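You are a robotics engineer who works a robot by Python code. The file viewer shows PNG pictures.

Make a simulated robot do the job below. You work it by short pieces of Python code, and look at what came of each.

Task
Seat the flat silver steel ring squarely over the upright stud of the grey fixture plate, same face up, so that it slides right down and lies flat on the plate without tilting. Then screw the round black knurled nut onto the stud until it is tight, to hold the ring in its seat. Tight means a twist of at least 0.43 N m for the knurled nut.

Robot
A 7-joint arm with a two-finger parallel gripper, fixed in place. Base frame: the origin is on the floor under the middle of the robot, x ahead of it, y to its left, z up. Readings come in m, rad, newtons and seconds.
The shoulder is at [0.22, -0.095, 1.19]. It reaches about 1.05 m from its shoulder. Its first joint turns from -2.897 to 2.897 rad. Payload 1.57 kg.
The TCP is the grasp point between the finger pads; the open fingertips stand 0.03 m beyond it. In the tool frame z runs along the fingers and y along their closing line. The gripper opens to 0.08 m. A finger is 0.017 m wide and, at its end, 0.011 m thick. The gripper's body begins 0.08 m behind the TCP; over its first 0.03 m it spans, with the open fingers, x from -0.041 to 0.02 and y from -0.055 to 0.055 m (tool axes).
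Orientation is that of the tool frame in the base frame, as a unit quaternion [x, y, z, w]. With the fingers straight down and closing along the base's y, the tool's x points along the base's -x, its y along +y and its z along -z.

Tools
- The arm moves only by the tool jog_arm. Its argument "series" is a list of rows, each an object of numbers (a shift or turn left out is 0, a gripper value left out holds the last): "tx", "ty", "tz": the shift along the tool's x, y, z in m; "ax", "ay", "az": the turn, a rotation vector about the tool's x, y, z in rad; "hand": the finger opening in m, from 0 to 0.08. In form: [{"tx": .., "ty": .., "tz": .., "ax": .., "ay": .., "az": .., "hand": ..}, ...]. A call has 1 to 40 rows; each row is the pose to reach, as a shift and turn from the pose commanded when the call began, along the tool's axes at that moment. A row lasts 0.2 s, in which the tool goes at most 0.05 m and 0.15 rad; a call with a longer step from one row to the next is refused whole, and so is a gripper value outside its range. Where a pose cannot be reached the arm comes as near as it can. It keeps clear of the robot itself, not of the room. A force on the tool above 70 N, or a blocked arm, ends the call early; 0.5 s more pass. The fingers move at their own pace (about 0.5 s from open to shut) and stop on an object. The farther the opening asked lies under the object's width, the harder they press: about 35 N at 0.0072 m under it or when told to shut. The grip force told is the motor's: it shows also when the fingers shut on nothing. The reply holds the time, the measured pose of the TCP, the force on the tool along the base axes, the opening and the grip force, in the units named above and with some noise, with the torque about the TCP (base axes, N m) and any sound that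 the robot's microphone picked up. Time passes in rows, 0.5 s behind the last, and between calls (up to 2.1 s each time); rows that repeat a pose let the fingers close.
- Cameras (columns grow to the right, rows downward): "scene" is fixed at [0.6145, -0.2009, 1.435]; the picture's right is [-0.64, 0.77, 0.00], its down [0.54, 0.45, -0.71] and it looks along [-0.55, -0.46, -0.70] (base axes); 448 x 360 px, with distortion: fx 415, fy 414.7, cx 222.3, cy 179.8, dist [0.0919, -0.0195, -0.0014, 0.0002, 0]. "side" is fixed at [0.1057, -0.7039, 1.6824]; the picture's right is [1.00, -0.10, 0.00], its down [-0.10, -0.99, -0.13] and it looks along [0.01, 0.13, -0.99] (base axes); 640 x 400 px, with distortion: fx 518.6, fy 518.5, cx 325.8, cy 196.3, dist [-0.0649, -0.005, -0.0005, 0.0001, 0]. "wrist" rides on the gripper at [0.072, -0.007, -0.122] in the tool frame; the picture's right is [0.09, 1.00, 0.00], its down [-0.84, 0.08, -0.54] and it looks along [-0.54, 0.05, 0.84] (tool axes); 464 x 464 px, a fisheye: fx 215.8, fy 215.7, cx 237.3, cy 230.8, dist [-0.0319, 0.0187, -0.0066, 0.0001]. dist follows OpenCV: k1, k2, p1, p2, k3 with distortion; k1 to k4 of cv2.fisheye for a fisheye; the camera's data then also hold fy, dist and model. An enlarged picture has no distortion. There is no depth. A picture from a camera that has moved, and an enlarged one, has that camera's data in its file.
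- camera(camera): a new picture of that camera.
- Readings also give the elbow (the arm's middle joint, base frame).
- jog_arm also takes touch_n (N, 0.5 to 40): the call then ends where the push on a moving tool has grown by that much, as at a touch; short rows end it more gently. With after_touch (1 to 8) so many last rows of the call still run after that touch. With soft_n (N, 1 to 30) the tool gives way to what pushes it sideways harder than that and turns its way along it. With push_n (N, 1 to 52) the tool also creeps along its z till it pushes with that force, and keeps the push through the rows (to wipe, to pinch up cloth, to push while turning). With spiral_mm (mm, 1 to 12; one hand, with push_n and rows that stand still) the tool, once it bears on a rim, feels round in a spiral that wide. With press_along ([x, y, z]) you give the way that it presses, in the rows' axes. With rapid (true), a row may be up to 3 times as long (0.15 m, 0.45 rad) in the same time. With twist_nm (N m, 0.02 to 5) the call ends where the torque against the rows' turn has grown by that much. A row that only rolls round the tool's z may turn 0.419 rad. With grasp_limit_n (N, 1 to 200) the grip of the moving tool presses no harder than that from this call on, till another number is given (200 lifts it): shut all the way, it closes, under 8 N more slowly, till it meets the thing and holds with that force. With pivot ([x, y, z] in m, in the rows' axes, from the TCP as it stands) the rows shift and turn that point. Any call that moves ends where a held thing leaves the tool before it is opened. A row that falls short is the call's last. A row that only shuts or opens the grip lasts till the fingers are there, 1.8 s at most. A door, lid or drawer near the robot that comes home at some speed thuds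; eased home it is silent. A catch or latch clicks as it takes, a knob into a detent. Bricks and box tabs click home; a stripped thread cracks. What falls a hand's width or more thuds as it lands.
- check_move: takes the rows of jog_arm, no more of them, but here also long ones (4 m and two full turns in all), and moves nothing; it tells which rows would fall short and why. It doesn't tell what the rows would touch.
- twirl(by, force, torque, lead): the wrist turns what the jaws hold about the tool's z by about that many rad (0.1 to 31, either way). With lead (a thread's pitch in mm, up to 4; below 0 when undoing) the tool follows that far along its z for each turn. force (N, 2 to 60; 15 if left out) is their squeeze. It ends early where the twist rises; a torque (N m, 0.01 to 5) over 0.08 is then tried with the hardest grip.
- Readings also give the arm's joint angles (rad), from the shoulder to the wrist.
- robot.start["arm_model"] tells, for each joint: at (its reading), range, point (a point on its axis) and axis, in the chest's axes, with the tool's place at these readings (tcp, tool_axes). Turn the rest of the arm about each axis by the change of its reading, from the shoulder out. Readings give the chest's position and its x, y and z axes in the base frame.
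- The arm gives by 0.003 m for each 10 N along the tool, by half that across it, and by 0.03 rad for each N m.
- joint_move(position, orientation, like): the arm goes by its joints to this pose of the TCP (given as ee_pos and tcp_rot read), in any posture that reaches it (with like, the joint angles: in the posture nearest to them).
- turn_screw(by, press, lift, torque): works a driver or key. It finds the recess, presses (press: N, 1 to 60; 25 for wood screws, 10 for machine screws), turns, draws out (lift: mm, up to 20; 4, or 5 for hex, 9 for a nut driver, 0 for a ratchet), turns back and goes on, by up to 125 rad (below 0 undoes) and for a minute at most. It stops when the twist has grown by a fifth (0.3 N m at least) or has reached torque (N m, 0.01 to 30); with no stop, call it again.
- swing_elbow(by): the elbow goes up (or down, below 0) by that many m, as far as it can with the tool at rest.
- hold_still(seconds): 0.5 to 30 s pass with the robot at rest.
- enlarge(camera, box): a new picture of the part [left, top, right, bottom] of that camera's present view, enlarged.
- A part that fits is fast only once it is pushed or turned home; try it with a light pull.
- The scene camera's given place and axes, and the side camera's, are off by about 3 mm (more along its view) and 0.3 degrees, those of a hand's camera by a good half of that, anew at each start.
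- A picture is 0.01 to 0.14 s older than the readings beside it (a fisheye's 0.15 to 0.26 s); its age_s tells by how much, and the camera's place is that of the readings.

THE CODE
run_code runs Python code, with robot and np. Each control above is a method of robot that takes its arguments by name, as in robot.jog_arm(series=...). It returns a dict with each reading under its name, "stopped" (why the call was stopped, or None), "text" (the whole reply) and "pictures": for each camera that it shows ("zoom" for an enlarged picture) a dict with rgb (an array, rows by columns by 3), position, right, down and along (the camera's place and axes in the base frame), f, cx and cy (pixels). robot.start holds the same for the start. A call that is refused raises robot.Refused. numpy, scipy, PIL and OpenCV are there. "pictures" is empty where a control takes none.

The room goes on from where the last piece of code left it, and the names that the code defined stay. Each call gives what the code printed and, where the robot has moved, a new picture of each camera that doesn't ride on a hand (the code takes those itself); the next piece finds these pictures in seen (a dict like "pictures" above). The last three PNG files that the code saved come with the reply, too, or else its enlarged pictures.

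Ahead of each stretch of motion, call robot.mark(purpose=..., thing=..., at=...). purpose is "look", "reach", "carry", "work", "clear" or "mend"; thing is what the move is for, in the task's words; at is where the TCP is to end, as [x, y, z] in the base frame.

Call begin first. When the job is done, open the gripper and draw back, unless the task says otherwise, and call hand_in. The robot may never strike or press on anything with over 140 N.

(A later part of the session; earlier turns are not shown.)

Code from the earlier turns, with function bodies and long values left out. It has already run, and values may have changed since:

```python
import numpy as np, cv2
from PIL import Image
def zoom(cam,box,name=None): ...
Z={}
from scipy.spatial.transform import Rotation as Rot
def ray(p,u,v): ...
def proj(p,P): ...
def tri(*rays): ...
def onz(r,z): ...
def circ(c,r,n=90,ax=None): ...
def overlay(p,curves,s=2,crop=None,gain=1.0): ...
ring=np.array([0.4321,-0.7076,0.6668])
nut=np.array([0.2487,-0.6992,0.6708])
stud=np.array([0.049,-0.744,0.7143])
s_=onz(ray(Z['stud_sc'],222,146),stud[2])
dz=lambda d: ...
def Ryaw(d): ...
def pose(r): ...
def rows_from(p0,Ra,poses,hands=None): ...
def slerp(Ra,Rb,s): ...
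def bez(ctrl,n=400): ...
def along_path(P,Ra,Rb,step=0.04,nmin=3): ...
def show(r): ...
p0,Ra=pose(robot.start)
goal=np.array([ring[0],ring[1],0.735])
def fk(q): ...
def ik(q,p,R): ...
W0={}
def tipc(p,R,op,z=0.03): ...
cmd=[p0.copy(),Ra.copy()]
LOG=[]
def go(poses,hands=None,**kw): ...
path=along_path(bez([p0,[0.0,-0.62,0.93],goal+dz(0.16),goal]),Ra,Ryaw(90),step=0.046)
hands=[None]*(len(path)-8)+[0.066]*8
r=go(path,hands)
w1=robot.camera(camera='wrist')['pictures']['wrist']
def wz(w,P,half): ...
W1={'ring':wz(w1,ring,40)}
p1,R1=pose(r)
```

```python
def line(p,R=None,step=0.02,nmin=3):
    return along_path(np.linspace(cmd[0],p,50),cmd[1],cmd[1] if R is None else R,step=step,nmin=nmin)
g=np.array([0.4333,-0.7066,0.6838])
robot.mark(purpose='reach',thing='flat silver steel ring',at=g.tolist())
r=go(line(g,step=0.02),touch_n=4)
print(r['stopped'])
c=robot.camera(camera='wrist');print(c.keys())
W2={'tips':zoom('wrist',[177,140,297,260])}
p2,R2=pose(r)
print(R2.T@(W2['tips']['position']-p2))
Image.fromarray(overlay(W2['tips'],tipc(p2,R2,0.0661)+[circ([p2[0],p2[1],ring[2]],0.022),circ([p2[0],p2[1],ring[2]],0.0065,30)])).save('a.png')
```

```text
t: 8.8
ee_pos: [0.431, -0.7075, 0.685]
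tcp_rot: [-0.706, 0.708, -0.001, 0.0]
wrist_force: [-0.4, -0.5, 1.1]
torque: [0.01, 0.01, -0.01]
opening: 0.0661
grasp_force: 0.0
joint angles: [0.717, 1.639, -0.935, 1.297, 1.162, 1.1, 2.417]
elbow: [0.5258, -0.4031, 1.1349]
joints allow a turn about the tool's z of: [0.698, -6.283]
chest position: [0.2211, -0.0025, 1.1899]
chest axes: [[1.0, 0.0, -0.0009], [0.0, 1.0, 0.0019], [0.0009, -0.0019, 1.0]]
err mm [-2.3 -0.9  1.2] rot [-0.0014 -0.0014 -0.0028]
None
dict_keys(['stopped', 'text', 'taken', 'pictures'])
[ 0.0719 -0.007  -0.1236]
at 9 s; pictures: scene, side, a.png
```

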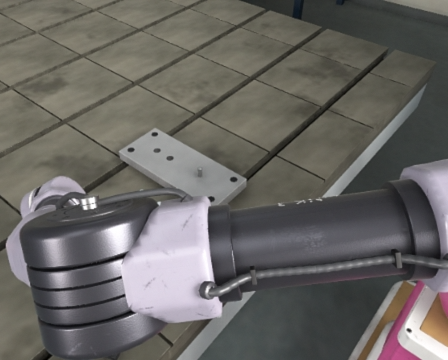

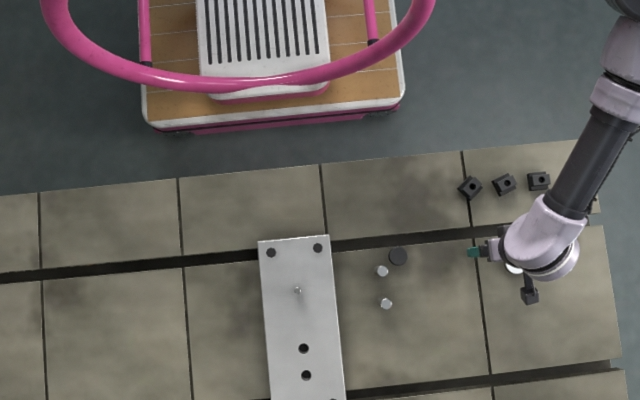

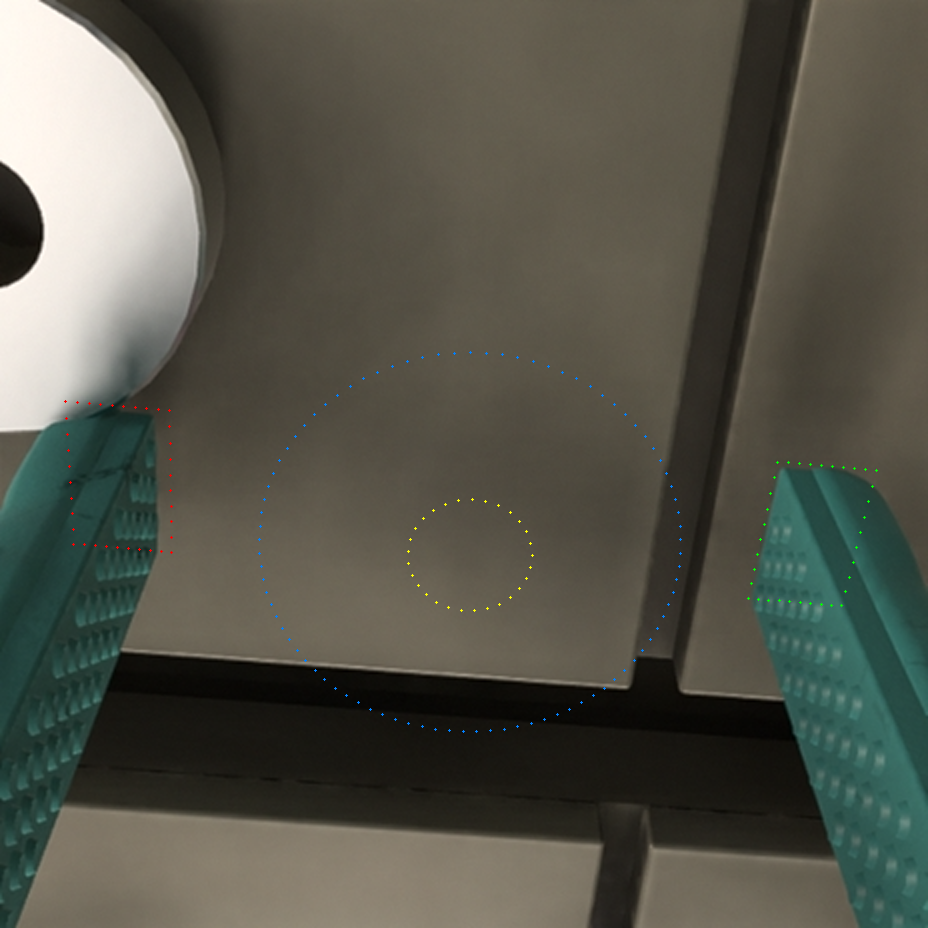

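```python
w2=robot.camera(camera='wrist')['pictures']['wrist']
Image.fromarray(overlay(w2,[circ(ring,0.022,40),circ(nut,0.018,20),circ(stud,.005,8)])).save('a.png')
rg=onz(ray(W2['tips'],-12,111),0.6668);print(rg)
W2['ring']=wz(w2,rg,45)
Image.fromarray(overlay(W2['ring'],[circ(rg,0.022),circ(rg,0.0065,30),circ(rg-dz(.014),0.022)])).save('b.png')
W2['side']=zoom('side',[360,200,600,350])
Image.fromarray(overlay(W2['side'],[circ(rg,0.022,30),circ(nut,0.018,20)])).save('c.png')
```

```text
[ 0.4795 -0.7377  0.6668]
at 9 s; pictures: a.png, b.png, c.png
```

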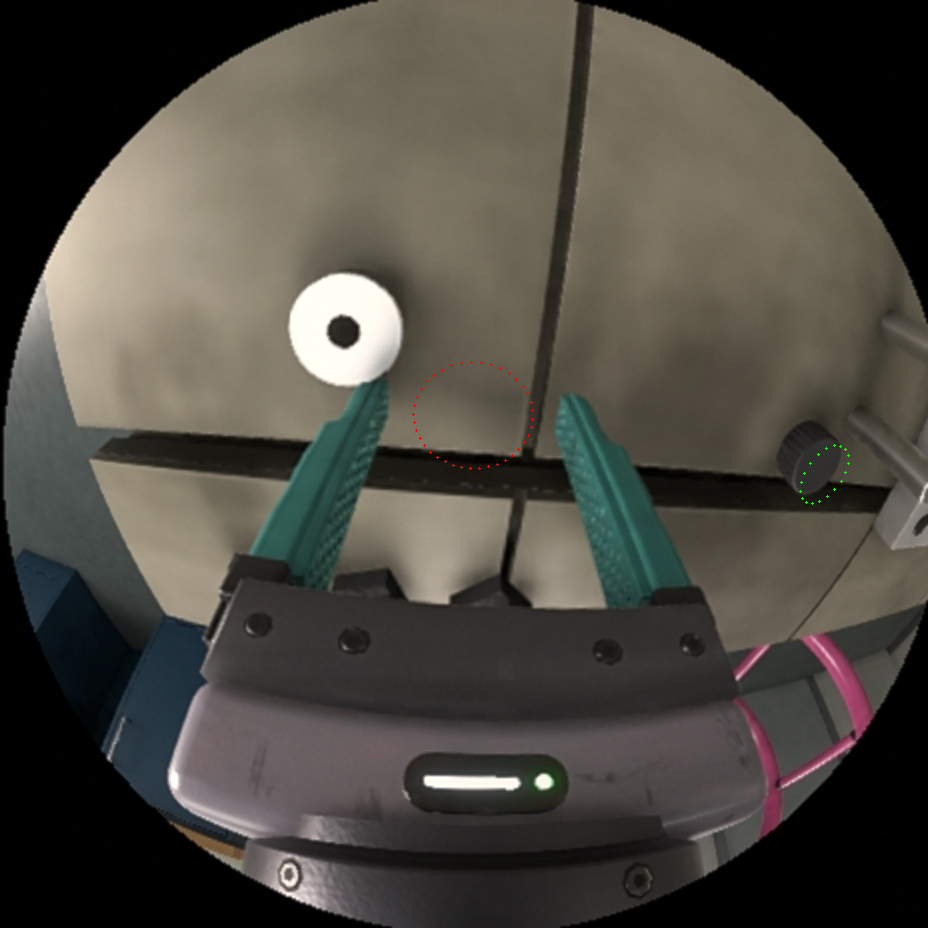

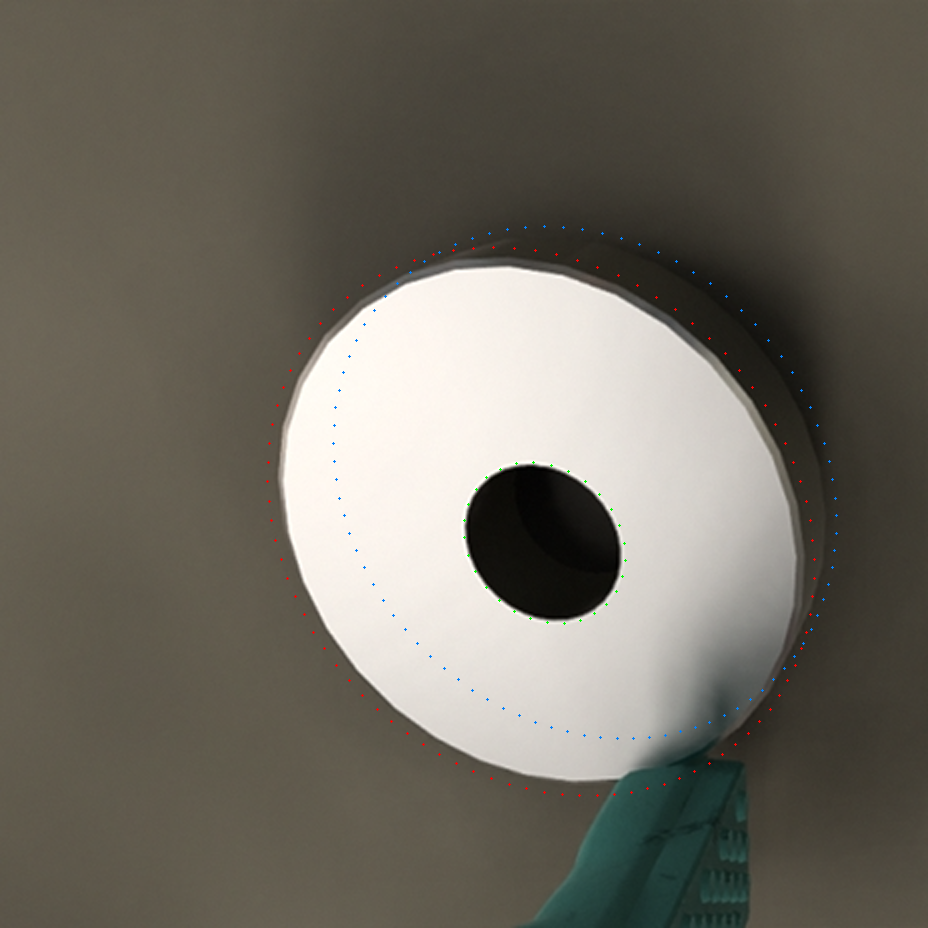

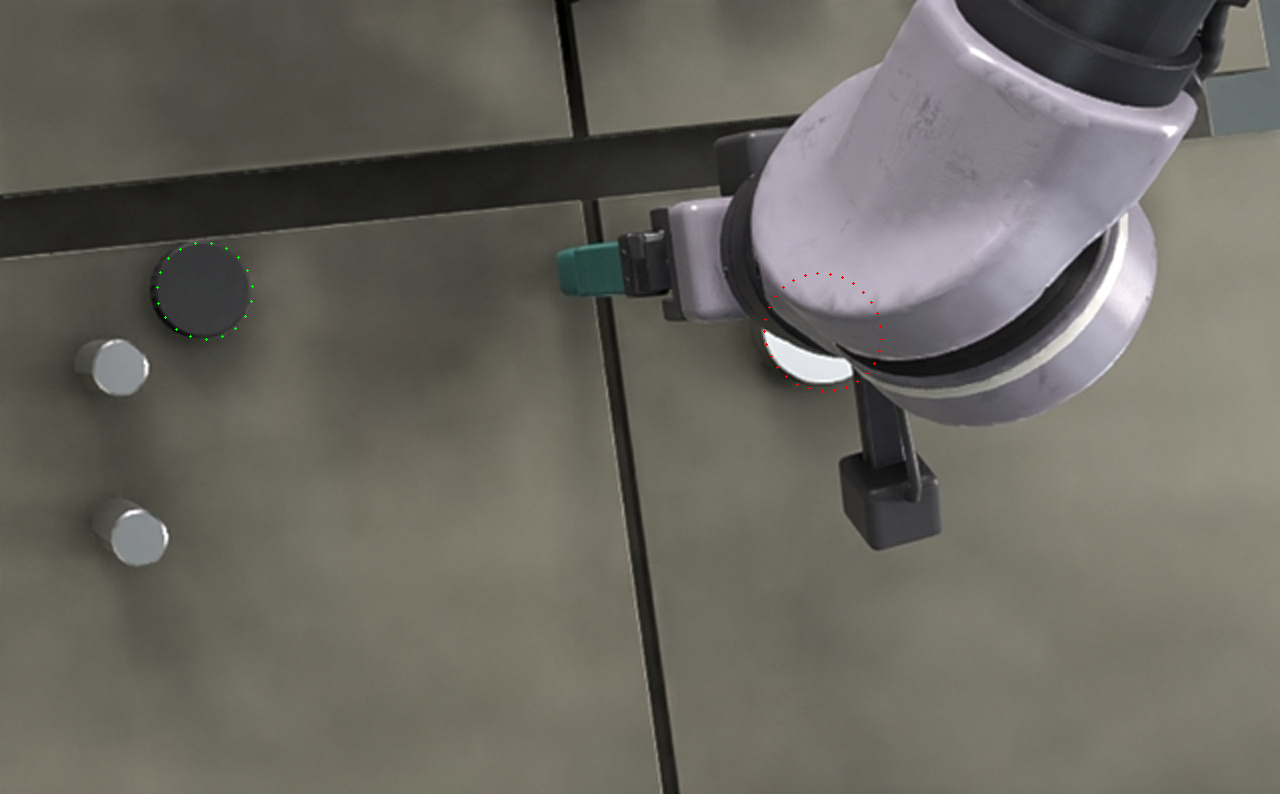

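```python
from scipy.optimize import least_squares
from scipy.ndimage import map_coordinates, gaussian_filter
def edge_pts(p,c,r,w=0.002,sign=0,n=72,ax=None,sel=None):
    g=gaussian_filter(p['rgb'].astype(float).mean(2),0.8);out=[]
    ax=np.eye(3) if ax is None else ax
    for t in np.linspace(0,2*np.pi,n,endpoint=False):
        if sel is not None and not sel(t): continue
        rr=np.linspace(r-w,r+w,81);P=np.array(c)+np.outer(rr,ax@[np.cos(t),np.sin(t),0]);uv=proj(p,P)
        if uv.min()<1 or uv[:,0].max()>g.shape[1]-2 or uv[:,1].max()>g.shape[0]-2: continue
        v=map_coordinates(g,[uv[:,1],uv[:,0]],order=3);d=np.gradient(v)
        i=np.argmax(np.abs(d) if sign==0 else sign*d);out.append(uv[i])
    return np.array(out)
def fitc(p,uv,z):
    P=np.array([onz(ray(p,*q),z) for q in uv])[:,:2]
    f=least_squares(lambda x:(np.linalg.norm(P-x[:2],axis=1)-x[2])*1000,[*P.mean(0),0.01],loss='cauchy',f_scale=0.1)
    return f.x,np.median(np.abs(f.fun))
W2['ring2']=wz(w2,rg,45)
for nm,p,c in [('side0',Z['ring_si'],ring),('sc0',Z['ring_sc'],ring),('w1',W1['ring'],ring),('w2',W2['ring'],rg),('w2b',W2['ring2'],rg)]:
    x,e=fitc(p,edge_pts(p,c,0.0065,0.003,1),0.6668)
    print(nm,x*1000,e,p['position'],p['age_s'])
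W2['nutpins']=zoom('wrist',[354,160,464,270])
Image.fromarray(overlay(W2['nutpins'],[circ(nut,0.018,20),circ([0.2088,-0.724,0.7232],0.009,20),circ([0.2091,-0.7838,0.7238],0.009,20)])).save('b.png')
print(onz(ray(W1['tips'],302,270),0.6528),onz(ray(W2['tips'],315,343.5),0.6528),onz(ray(Z['ring_si'],643-448,105),0.6528),onz(ray(Z['ring_sc'],360,201),0.6528))
```

```text
side0 [ 431.1212 -706.7226    6.4679] 0.01656967874501345 [ 0.1057 -0.7039  1.6824] 0.083
sc0 [ 432.6927 -708.6039    6.5208] 0.020986803820228876 [ 0.6145 -0.2009  1.435 ] 0.108
w1 [ 433.3656 -708.677     6.4881] 0.018360568422226206 [ 0.4376 -0.7821  0.8589] 0.245
w2 [ 479.6284 -737.7546    6.269 ] 0.013682143452464855 [ 0.4376 -0.7792  0.8087] 0.243
w2b [ 479.6271 -737.753     6.27  ] 0.014304726349972496 [ 0.4376 -0.7792  0.8087] 0.243
[ 0.4084 -0.6825  0.6528] [ 0.4093 -0.6844  0.6528] [ 0.4062 -0.6794  0.6528] [ 0.4087 -0.6804  0.6528]
at 9 s; pictures: b.png
```

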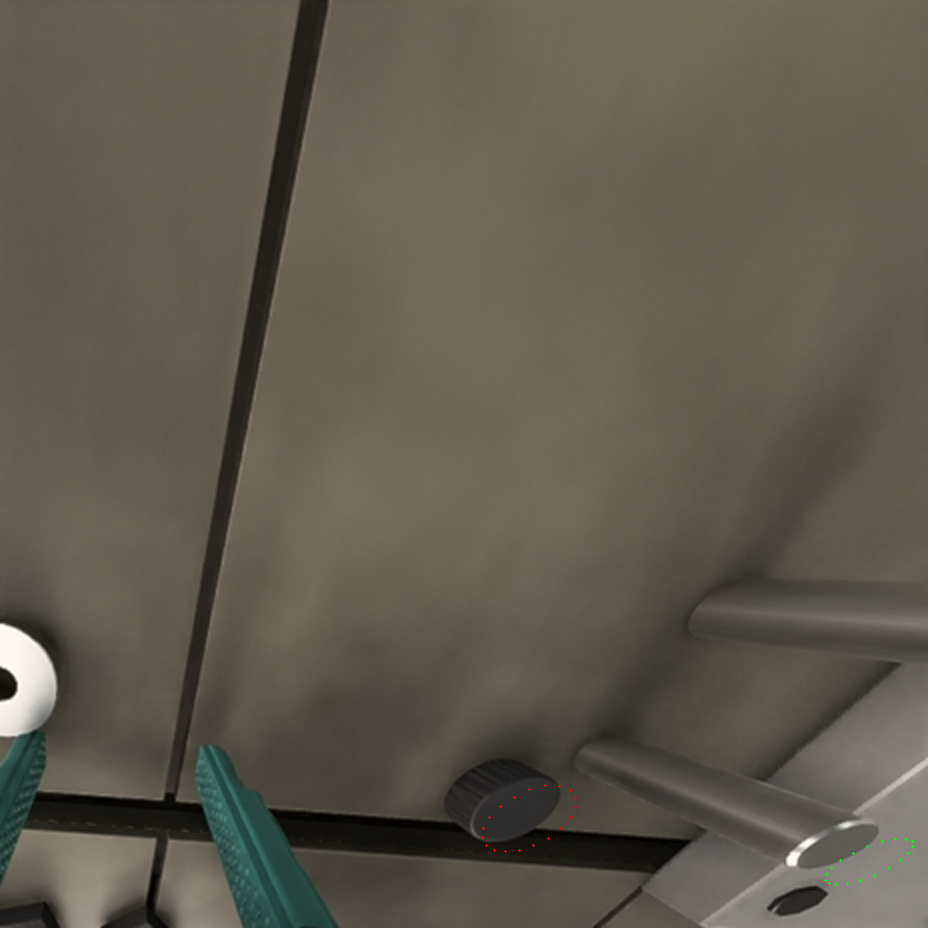

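```python
r=robot.hold_still(seconds=0.5);print(r['text'])
p2,R2=pose(r)
W3={'ring':wz(w2,rg,45),'tips':zoom('wrist',[177,140,297,260]),'nutpins':zoom('wrist',[354,160,464,270])}
x,e=fitc(W3['ring'],edge_pts(W3['ring'],rg,0.0065,0.004,1),0.6668);print(x*1000,e,W3['ring']['position'],R2.T@(W3['ring']['position']-p2))
Image.fromarray(overlay(W3['nutpins'],[circ(nut,0.018,20),circ([0.2088,-0.724,0.7232],0.009,20)])).save('b.png')
Image.fromarray(overlay(W3['ring'],[circ([*x[:2],.6668],0.022),circ([*x[:2],.6668],0.0065,30)]+tipc(p2,R2,0.0661))).save('a.png')
```

```text
t: 9.3
ee_pos: [0.4327, -0.7076, 0.6862]
tcp_rot: [-0.706, 0.708, -0.001, 0.0]
wrist_force: [0.9, 0.4, -0.2]
mean force: [-0.01, 0.01, -0.22]
torque: [0.04, 0.0, -0.01]
opening: 0.0661
grasp_force: 0.2
joint angles: [0.717, 1.641, -0.934, 1.297, 1.162, 1.1, 2.417]
elbow: [0.5258, -0.4031, 1.1349]
chest position: [0.2211, -0.0025, 1.1899]
chest axes: [[1.0, 0.0, -0.0009], [0.0, 1.0, 0.0019], [0.0009, -0.0019, 1.0]]
[ 480.7904 -738.2835    6.4075] 0.024454828171947395 [ 0.4375 -0.7806  0.8076] [ 0.0732 -0.0052 -0.1213]
at 9 s; pictures: scene, side, b.png, a.png
```

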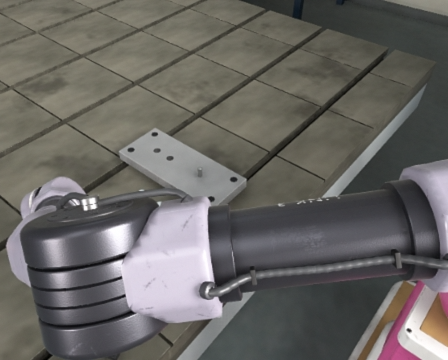

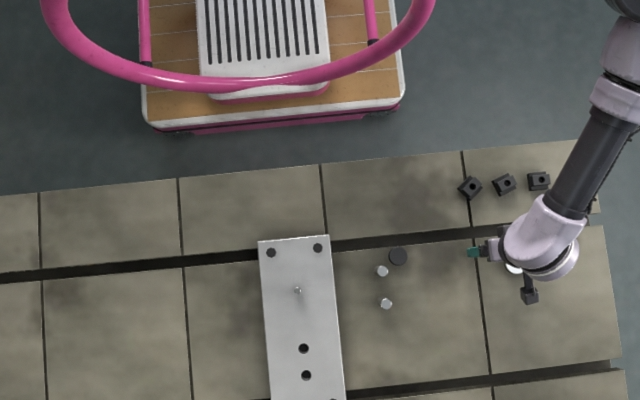

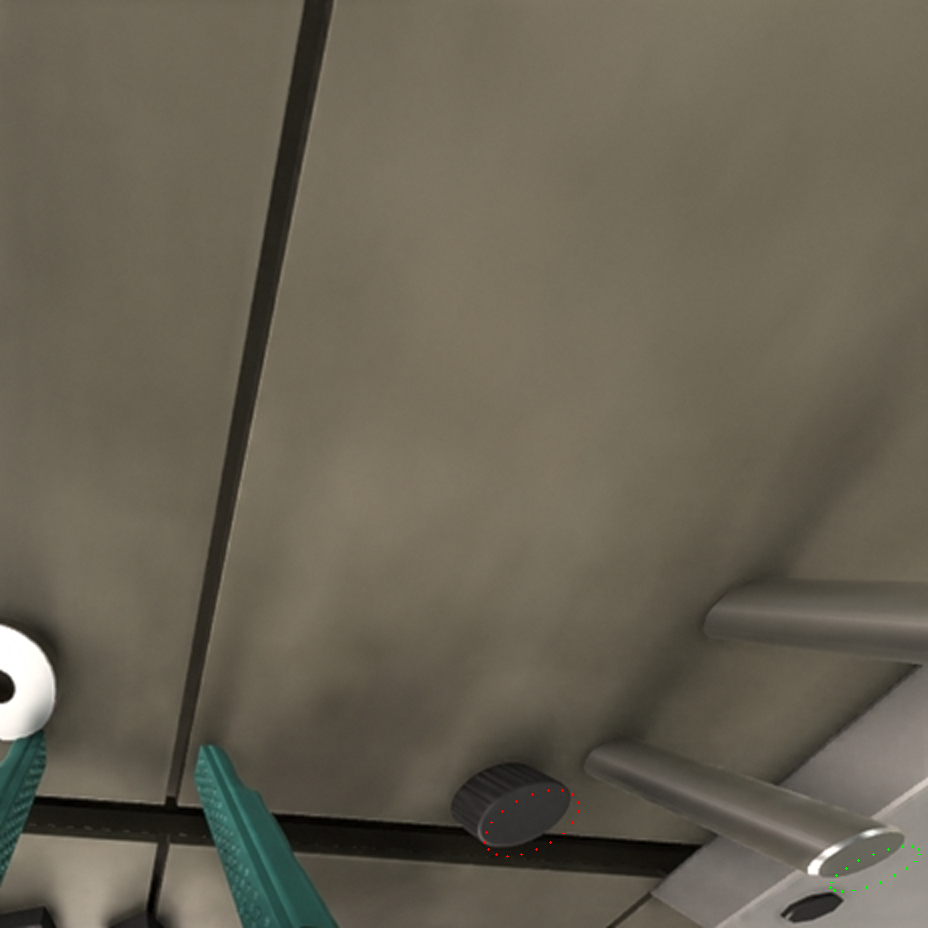

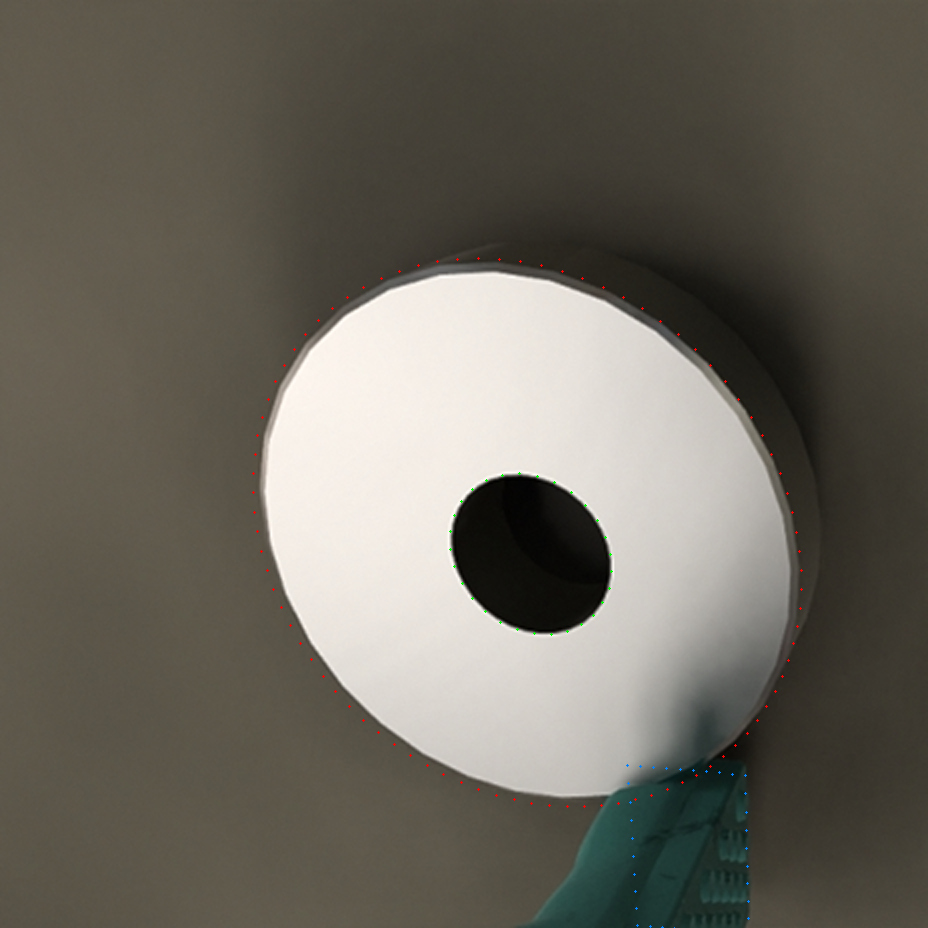

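```python
def axes_of(p): return np.stack([p['right'],p['down'],p['along']],1)
Rc=Rot.from_matrix([Ra.T@axes_of(W0['tips']),R1.T@axes_of(W1['tips']),R2.T@axes_of(W3['tips'])]).mean().as_matrix();print(Rc)
pc=np.array([0.072,-0.007,-0.122])
def tp(p,pc_=None):
    q=dict(p);q['position']=pc if pc_ is None else pc_;q['right'],q['down'],q['along']=Rc.T;return q
W3['tipL']=zoom('wrist',[140,165,210,235]);W3['tipR']=zoom('wrist',[265,170,335,240])
im=np.vstack([np.hstack([W0['tipL']['rgb'],W0['tipR']['rgb']]),np.hstack([W3['tipL']['rgb'],W3['tipR']['rgb']])])
Image.fromarray(im).save('a.png');print(im.shape)
```

```text
[[ 0.0902 -0.8369 -0.5398]
 [ 0.9959  0.0763  0.048 ]
 [ 0.001  -0.542   0.8404]]
(928, 928, 3)
at 9 s; pictures: a.png
```

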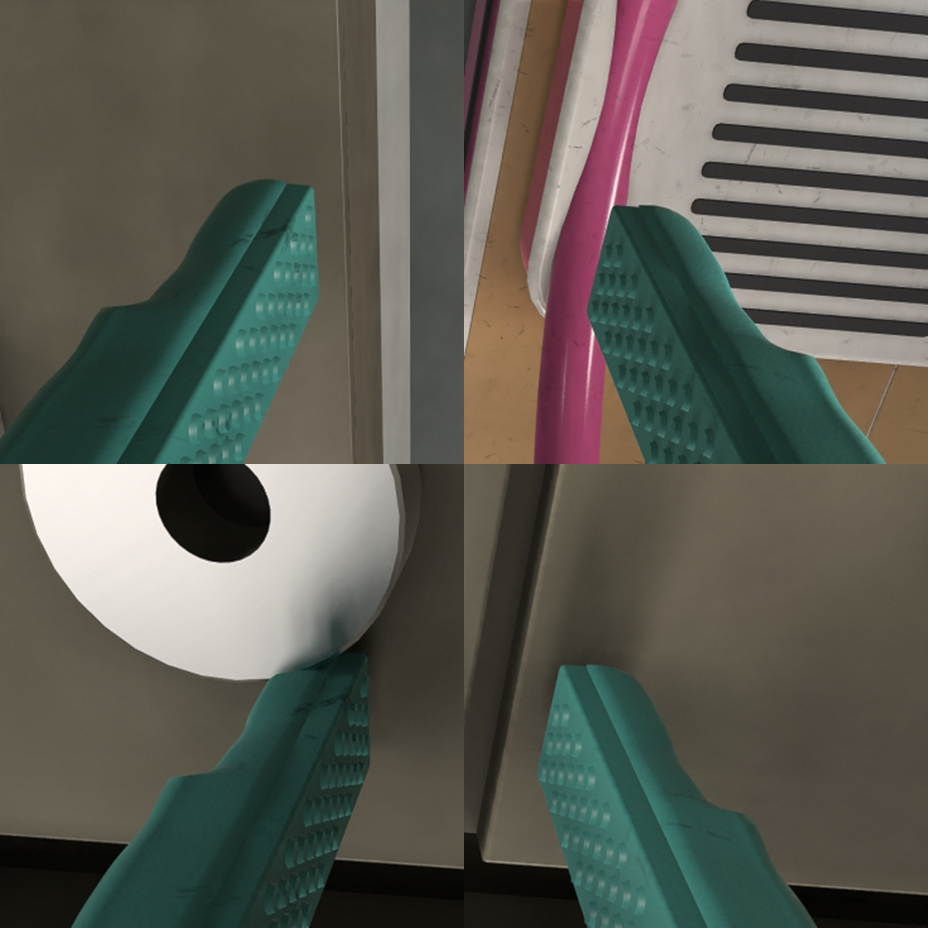

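```python
obs={'L80':(W0['tipL'],(313.5,186),(319,296)),'R80':(W0['tipR'],(613-464,206),(587-464,311)),'L66':(W3['tipL'],(367,654-464),(370,766-464)),'R66':(W3['tipR'],(561-464,665-464),(538-464,775-464))}
for z in (0.03,0.026):
    for k,(p,a,b) in obs.items(): print(z,k,onz(ray(tp(p),*a),z)*1000,onz(ray(tp(p),*b),z)*1000)
uv=edge_pts(W3['ring'],[*x[:2],.6668],0.0065,0.002,1)
for z in (0.019,0.021,0.023): print(z,fitc(tp(W3['ring']),uv,z)[0]*1000)
```

```text
0.03 L80 [  8.4113 -41.7155  30.    ] [ -7.679  -41.6795  30.    ]
0.03 R80 [ 8.3527 39.937  30.    ] [-7.6599 39.8953 30.    ]
0.03 L66 [  8.4892 -34.7454  30.    ] [ -7.9698 -34.6818  30.    ]
0.03 R66 [ 8.4335 32.886  30.    ] [-8.284  33.0463 30.    ]
0.026 L80 [ 10.0847 -40.802   26.    ] [ -5.5822 -40.7669  26.    ]
0.026 R80 [10.0276 38.7018 26.    ] [-5.5636 38.6612 26.    ]
0.026 L66 [ 10.1606 -34.0153  26.    ] [ -5.8653 -33.9534  26.    ]
0.026 R66 [10.1063 31.8364 26.    ] [-6.1712 31.9924 26.    ]
0.019 [ 29.3383 -49.8389   6.4079]
0.021 [ 28.7331 -50.4466   6.4988]
0.023 [ 28.128  -51.0543   6.5897]
at 9 s; pictures: none, as the robot has not moved
```

```python
pct=np.array([0.0703,-0.006,-0.119])
a=cmd[0].copy();g=a+np.array([0.0494,-0.0272,-0.001])
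P=bez([a,a+[-0.002,0.004,0.028],a+[0,0,0.034],g+dz(0.036),g+dz(0.03),g])
path=along_path(P,cmd[1],cmd[1],step=0.016)
for p,_ in path: print((p-a)*1000)
robot.mark(purpose='mend',thing='flat silver steel ring',at=g.tolist())
r=go(path+[path[-1]])
p4,R4=pose(r)
W4={'tips':zoom('wrist',[177,140,297,260]),'ring':zoom('wrist',[197,168,277,248])}
q=tp(W4['ring'],pct)
uv=edge_pts(q,[0,0,0.023],0.0065,0.004,1)
for z in (0.021,0.023,0.025): print(z,fitc(q,uv,z)[0]*1000)
Image.fromarray(overlay(tp(W4['tips'],pct),tipc(np.zeros(3),np.eye(3),0.0661)+[circ([0,0,.023],0.022),circ([0,0,.023],0.0065,30)])).save('a.png')
```

```text
[-0.1633  0.3307  2.43  ]
[-0.359   1.006   9.5244]
[ 1.9364  0.121  20.212 ]
[11.5778 -5.4914 28.1671]
[ 24.7793 -13.2019  30.4408]
[ 38.0181 -20.7976  28.105 ]
[ 47.1374 -25.9409  19.3606]
[ 49.2362 -27.1095   8.5874]
[ 49.3977 -27.1987   1.4579]
[ 49.4 -27.2  -1. ]
t: 11.7
ee_pos: [0.4815, -0.7335, 0.6851]
tcp_rot: [-0.706, 0.708, -0.001, 0.0]
wrist_force: [-0.4, -0.4, -0.1]
torque: [0.02, 0.0, -0.01]
opening: 0.0661
grasp_force: 0.0
joint angles: [0.731, 1.688, -0.972, 1.094, 1.075, 1.157, 2.594]
elbow: [0.5138, -0.4064, 1.1167]
joints allow a turn about the tool's z of: [0.524, -6.283]
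chest position: [0.2211, -0.0025, 1.1899]
chest axes: [[1.0, 0.0, -0.0009], [0.0, 1.0, 0.0019], [0.0009, -0.0019, 1.0]]
err mm [-1.2  0.3  2.3] rot [-0.0014 -0.0014 -0.0028]
0.021 [1.9863 0.4083 6.3833]
0.023 [1.0104 0.4999 6.4745]
0.025 [0.0345 0.5914 6.5657]
at 12 s; pictures: scene, side, a.png
```

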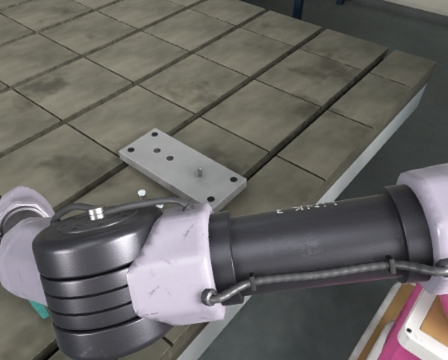

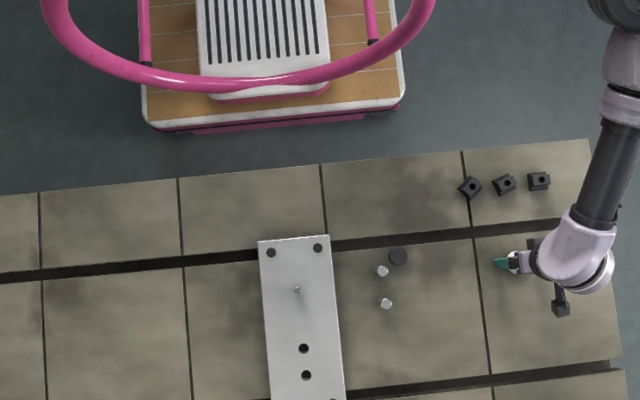

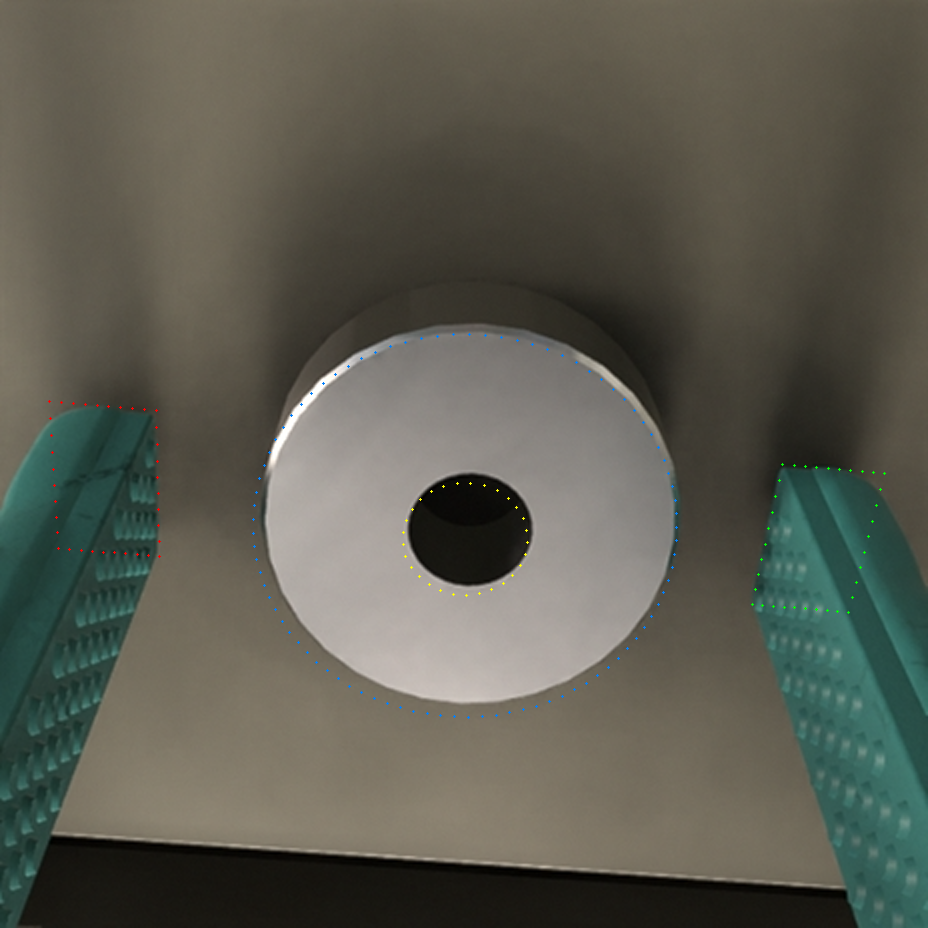

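```python
g=cmd[0]+np.array([-0.0005,-0.0007,-0.005])
robot.mark(purpose='reach',thing='flat silver steel ring',at=g.tolist())
pth=line(g,step=0.004)
r=go(pth,[0.058,0.054,0.05][:len(pth)],touch_n=3)
print(r['stopped'])
if r['stopped'] is None and r['wrist_force'][2]<2.5:
    r=go([pth[-1]],[0.0])
    W5={'tips':zoom('wrist',[177,140,297,260]),'ring':zoom('wrist',[197,168,277,248])}
    q=tp(W5['ring'],pct)
    uv=edge_pts(q,[0,0,0.0185],0.0065,0.004,1)
    for z in (0.017,0.0185,0.02): print(z,fitc(q,uv,z)[0]*1000)
    Image.fromarray(overlay(tp(W5['tips'],pct),tipc(np.zeros(3),np.eye(3),r['opening'])+[circ([0,0,.0185],0.0217),circ([0,0,.0185],0.0065,30)])).save('a.png')
```

```text
t: 12.5
ee_pos: [0.4808, -0.7341, 0.6798]
tcp_rot: [-0.706, 0.708, 0.001, 0.001]
wrist_force: [0.3, 1.0, 1.7]
torque: [-0.01, 0.05, 0.02]
opening: 0.0502
grasp_force: 0.0
joint angles: [0.737, 1.695, -0.972, 1.08, 1.072, 1.157, 2.601]
elbow: [0.5145, -0.4082, 1.1121]
joints allow a turn about the tool's z of: [0.524, -6.283]
chest position: [0.2211, -0.0024, 1.1899]
chest axes: [[1.0, 0.0, -0.0009], [0.0, 1.0, 0.0018], [0.0009, -0.0018, 1.0]]
err mm [-1.4  0.4  2. ] rot [ 0.0028  0.     -0.0028]
None
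t: 13.4
ee_pos: [0.481, -0.7342, 0.6798]
tcp_rot: [-0.706, 0.708, 0.001, 0.001]
wrist_force: [0.0, 1.7, 4.6]
mean force: [-0.25, 1.05, 3.85]
torque: [-0.01, -0.03, 0.05]
opening: 0.0432
grasp_force: 35.0
joint angles: [0.737, 1.696, -0.974, 1.079, 1.07, 1.159, 2.602]
elbow: [0.5137, -0.4107, 1.1146]
joints allow a turn about the tool's z of: [0.524, -6.283]
chest position: [0.221, -0.0022, 1.1899]
chest axes: [[1.0, 0.0, -0.0008], [0.0, 1.0, 0.0017], [0.0008, -0.0017, 1.0]]
err mm [-1.2  0.3  2. ] rot [ 0.0028  0.     -0.0028]
0.017 [ 0.9962 -0.0454  6.4365]
0.0185 [0.2318 0.0202 6.5075]
0.02 [-0.5326  0.0859  6.5785]
at 13 s; pictures: scene, side, a.png
```

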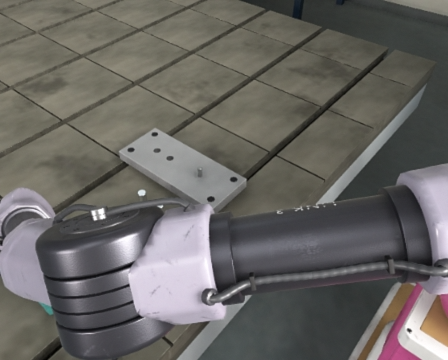

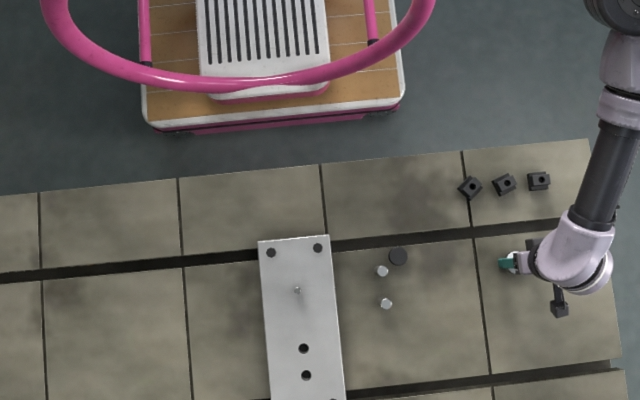

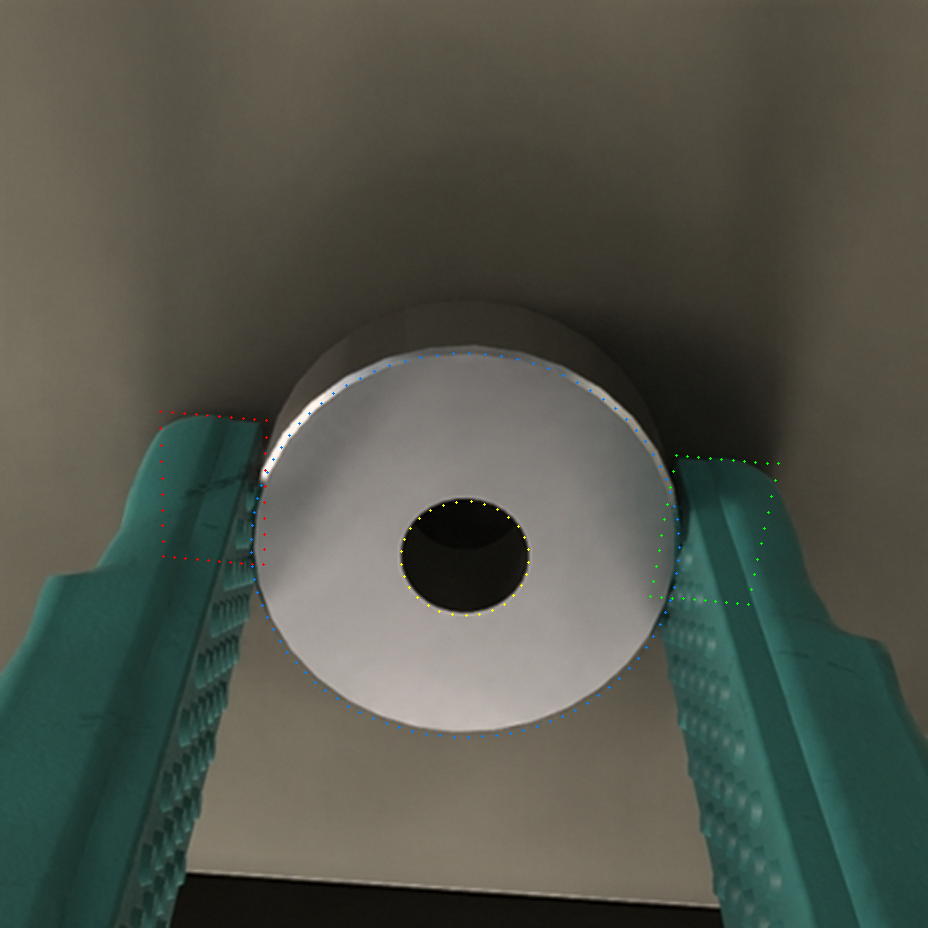

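```python
a=cmd[0].copy();g=np.array([0.057,-0.719,0.760])
P=bez([a,a+dz(0.14),[0.25,-0.72,0.87],g+[0.02,0,0.08],g])
path=along_path(P,cmd[1],cmd[1],step=0.045)
print([(round(p[0],3),round(p[2],3)) for p,_ in path if 0.1<p[0]<0.32],len(path))
print(robot.check_move(series=rows_from(cmd[0],cmd[1],path))['text'])
robot.mark(purpose='carry',thing='flat silver steel ring',at=[0.049,-0.744,0.712])
r=go(path+[path[-1]])
p6,R6=pose(r)
w6=robot.camera(camera='wrist')['pictures']['wrist']
W6={'ring':zoom('wrist',[197,168,277,248]),'stud':wz(w6,stud,38),'wide':zoom('wrist',[110,10,400,300])}
q=tp(W6['ring'],pct)
uv=edge_pts(q,[0,0,0.0185],0.0065,0.004,1)
print(fitc(q,uv,0.0185)[0]*1000)
Image.fromarray(overlay(W6['stud'],[circ(stud,0.005,20),circ(stud-dz(.03),0.006,20)])).save('a.png')
Image.fromarray(overlay(w6,[])).save('b.png')
```

```text
[(np.float64(0.314), np.float64(0.823)), (np.float64(0.271), np.float64(0.83)), (np.float64(0.228), np.float64(0.833)), (np.float64(0.187), np.float64(0.831)), (np.float64(0.15), np.float64(0.825)), (np.float64(0.117), np.float64(0.815))] 19
every row is in reach
t: 17.8
ee_pos: [0.0558, -0.7195, 0.7603]
tcp_rot: [-0.706, 0.708, 0.002, 0.002]
wrist_force: [0.2, 0.5, -1.2]
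torque: [0.01, 0.02, 0.02]
opening: 0.0432
grasp_force: 35.3
joint angles: [1.278, 1.496, -0.948, 1.424, 1.066, 1.138, 1.789]
elbow: [0.315, -0.521, 1.2009]
joints allow a turn about the tool's z of: [1.396, -6.283]
chest position: [0.2207, -0.0028, 1.19]
chest axes: [[1.0, -0.0001, -0.0006], [0.0001, 1.0, 0.0022], [0.0006, -0.0022, 1.0]]
err mm [-1.2 -0.5  0.3] rot [ 0.0057  0.     -0.0028]
[0.2619 0.0279 6.5357]
at 18 s; pictures: scene, side, a.png, b.png
```

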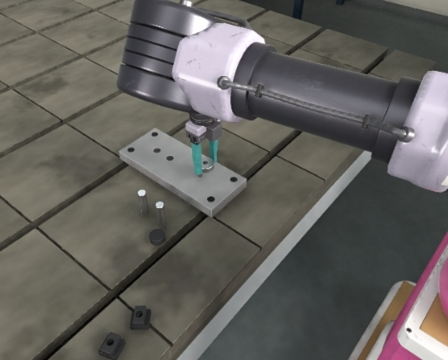

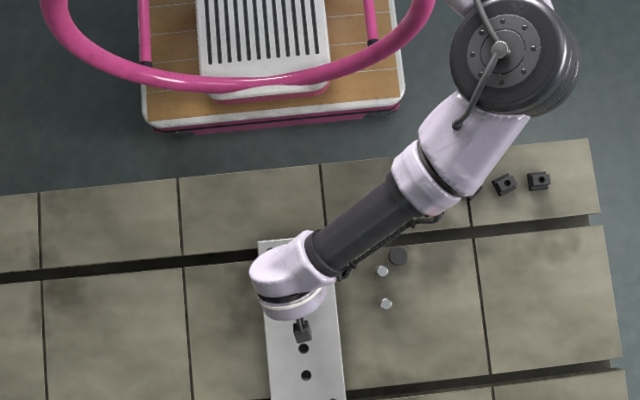

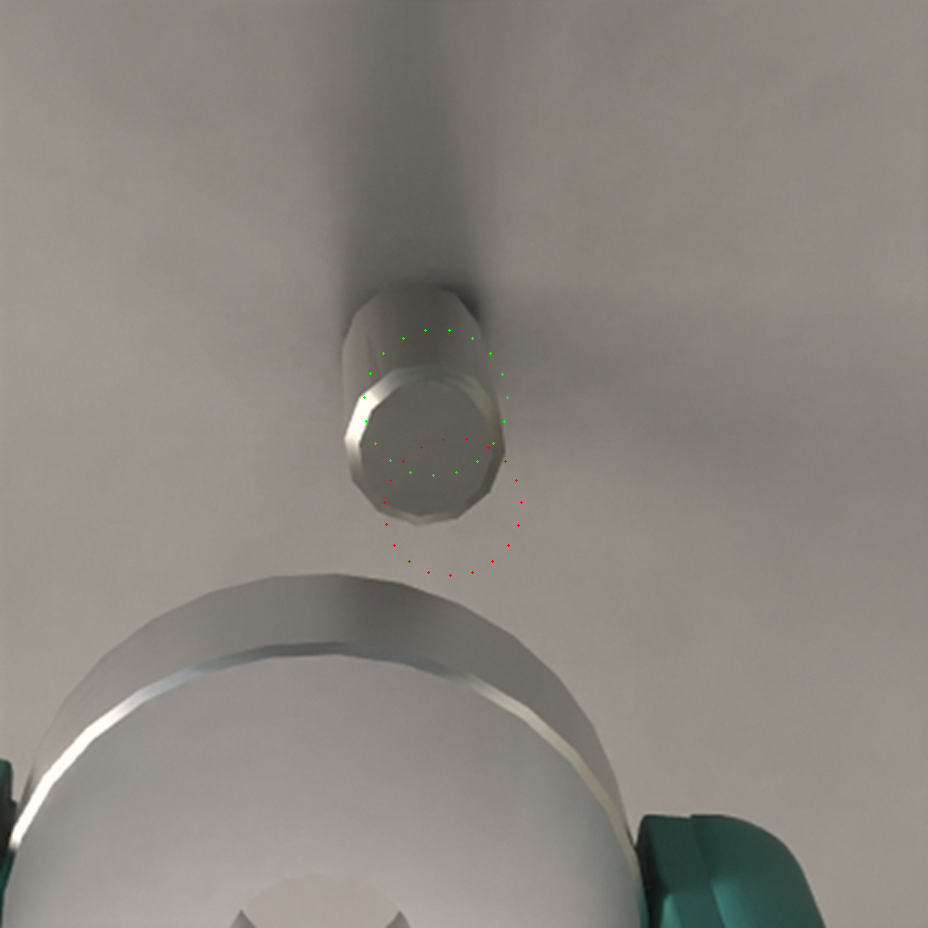

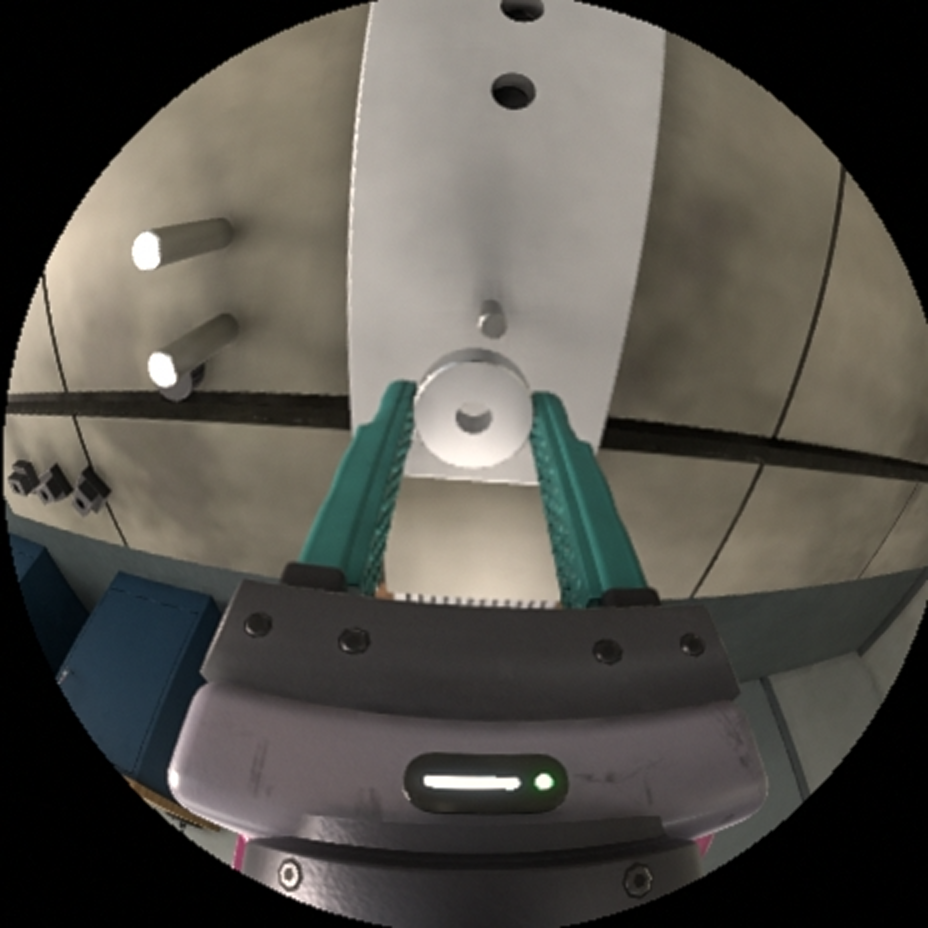

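```python
W6['sc']=zoom('scene',[175,145,235,193])
hole_t=np.array([0.00025,0.00003,0.0184])
hole=p6+R6@hole_t
Image.fromarray(overlay(W6['sc'],[circ(hole,0.0065,20),circ(hole,0.0217,40),circ(s_,0.005,20),circ(s_-dz(.03),0.006,20)],gain=1.3)).save('a.png')
q=tp(W6['stud'],pct)
for z in (0.046,0.049,0.052): print(onz(ray(q,212.5,224),z)*1000)
st=onz(ray(q,212.5,224),0.05)
Image.fromarray(overlay(q,[circ(st,0.005,30),circ(st+dz(.001),0.006,30),circ(st+dz(.03),0.006,30),circ(hole_t+dz(.0135),0.0217)])).save('b.png')
Image.fromarray(overlay(W6['wide'],[])).save('c.png')
```

```text
[27.3981  4.9648 46.    ]
[26.6181  5.1641 49.    ]
[25.838   5.3635 52.    ]
at 18 s; pictures: a.png, b.png, c.png
```

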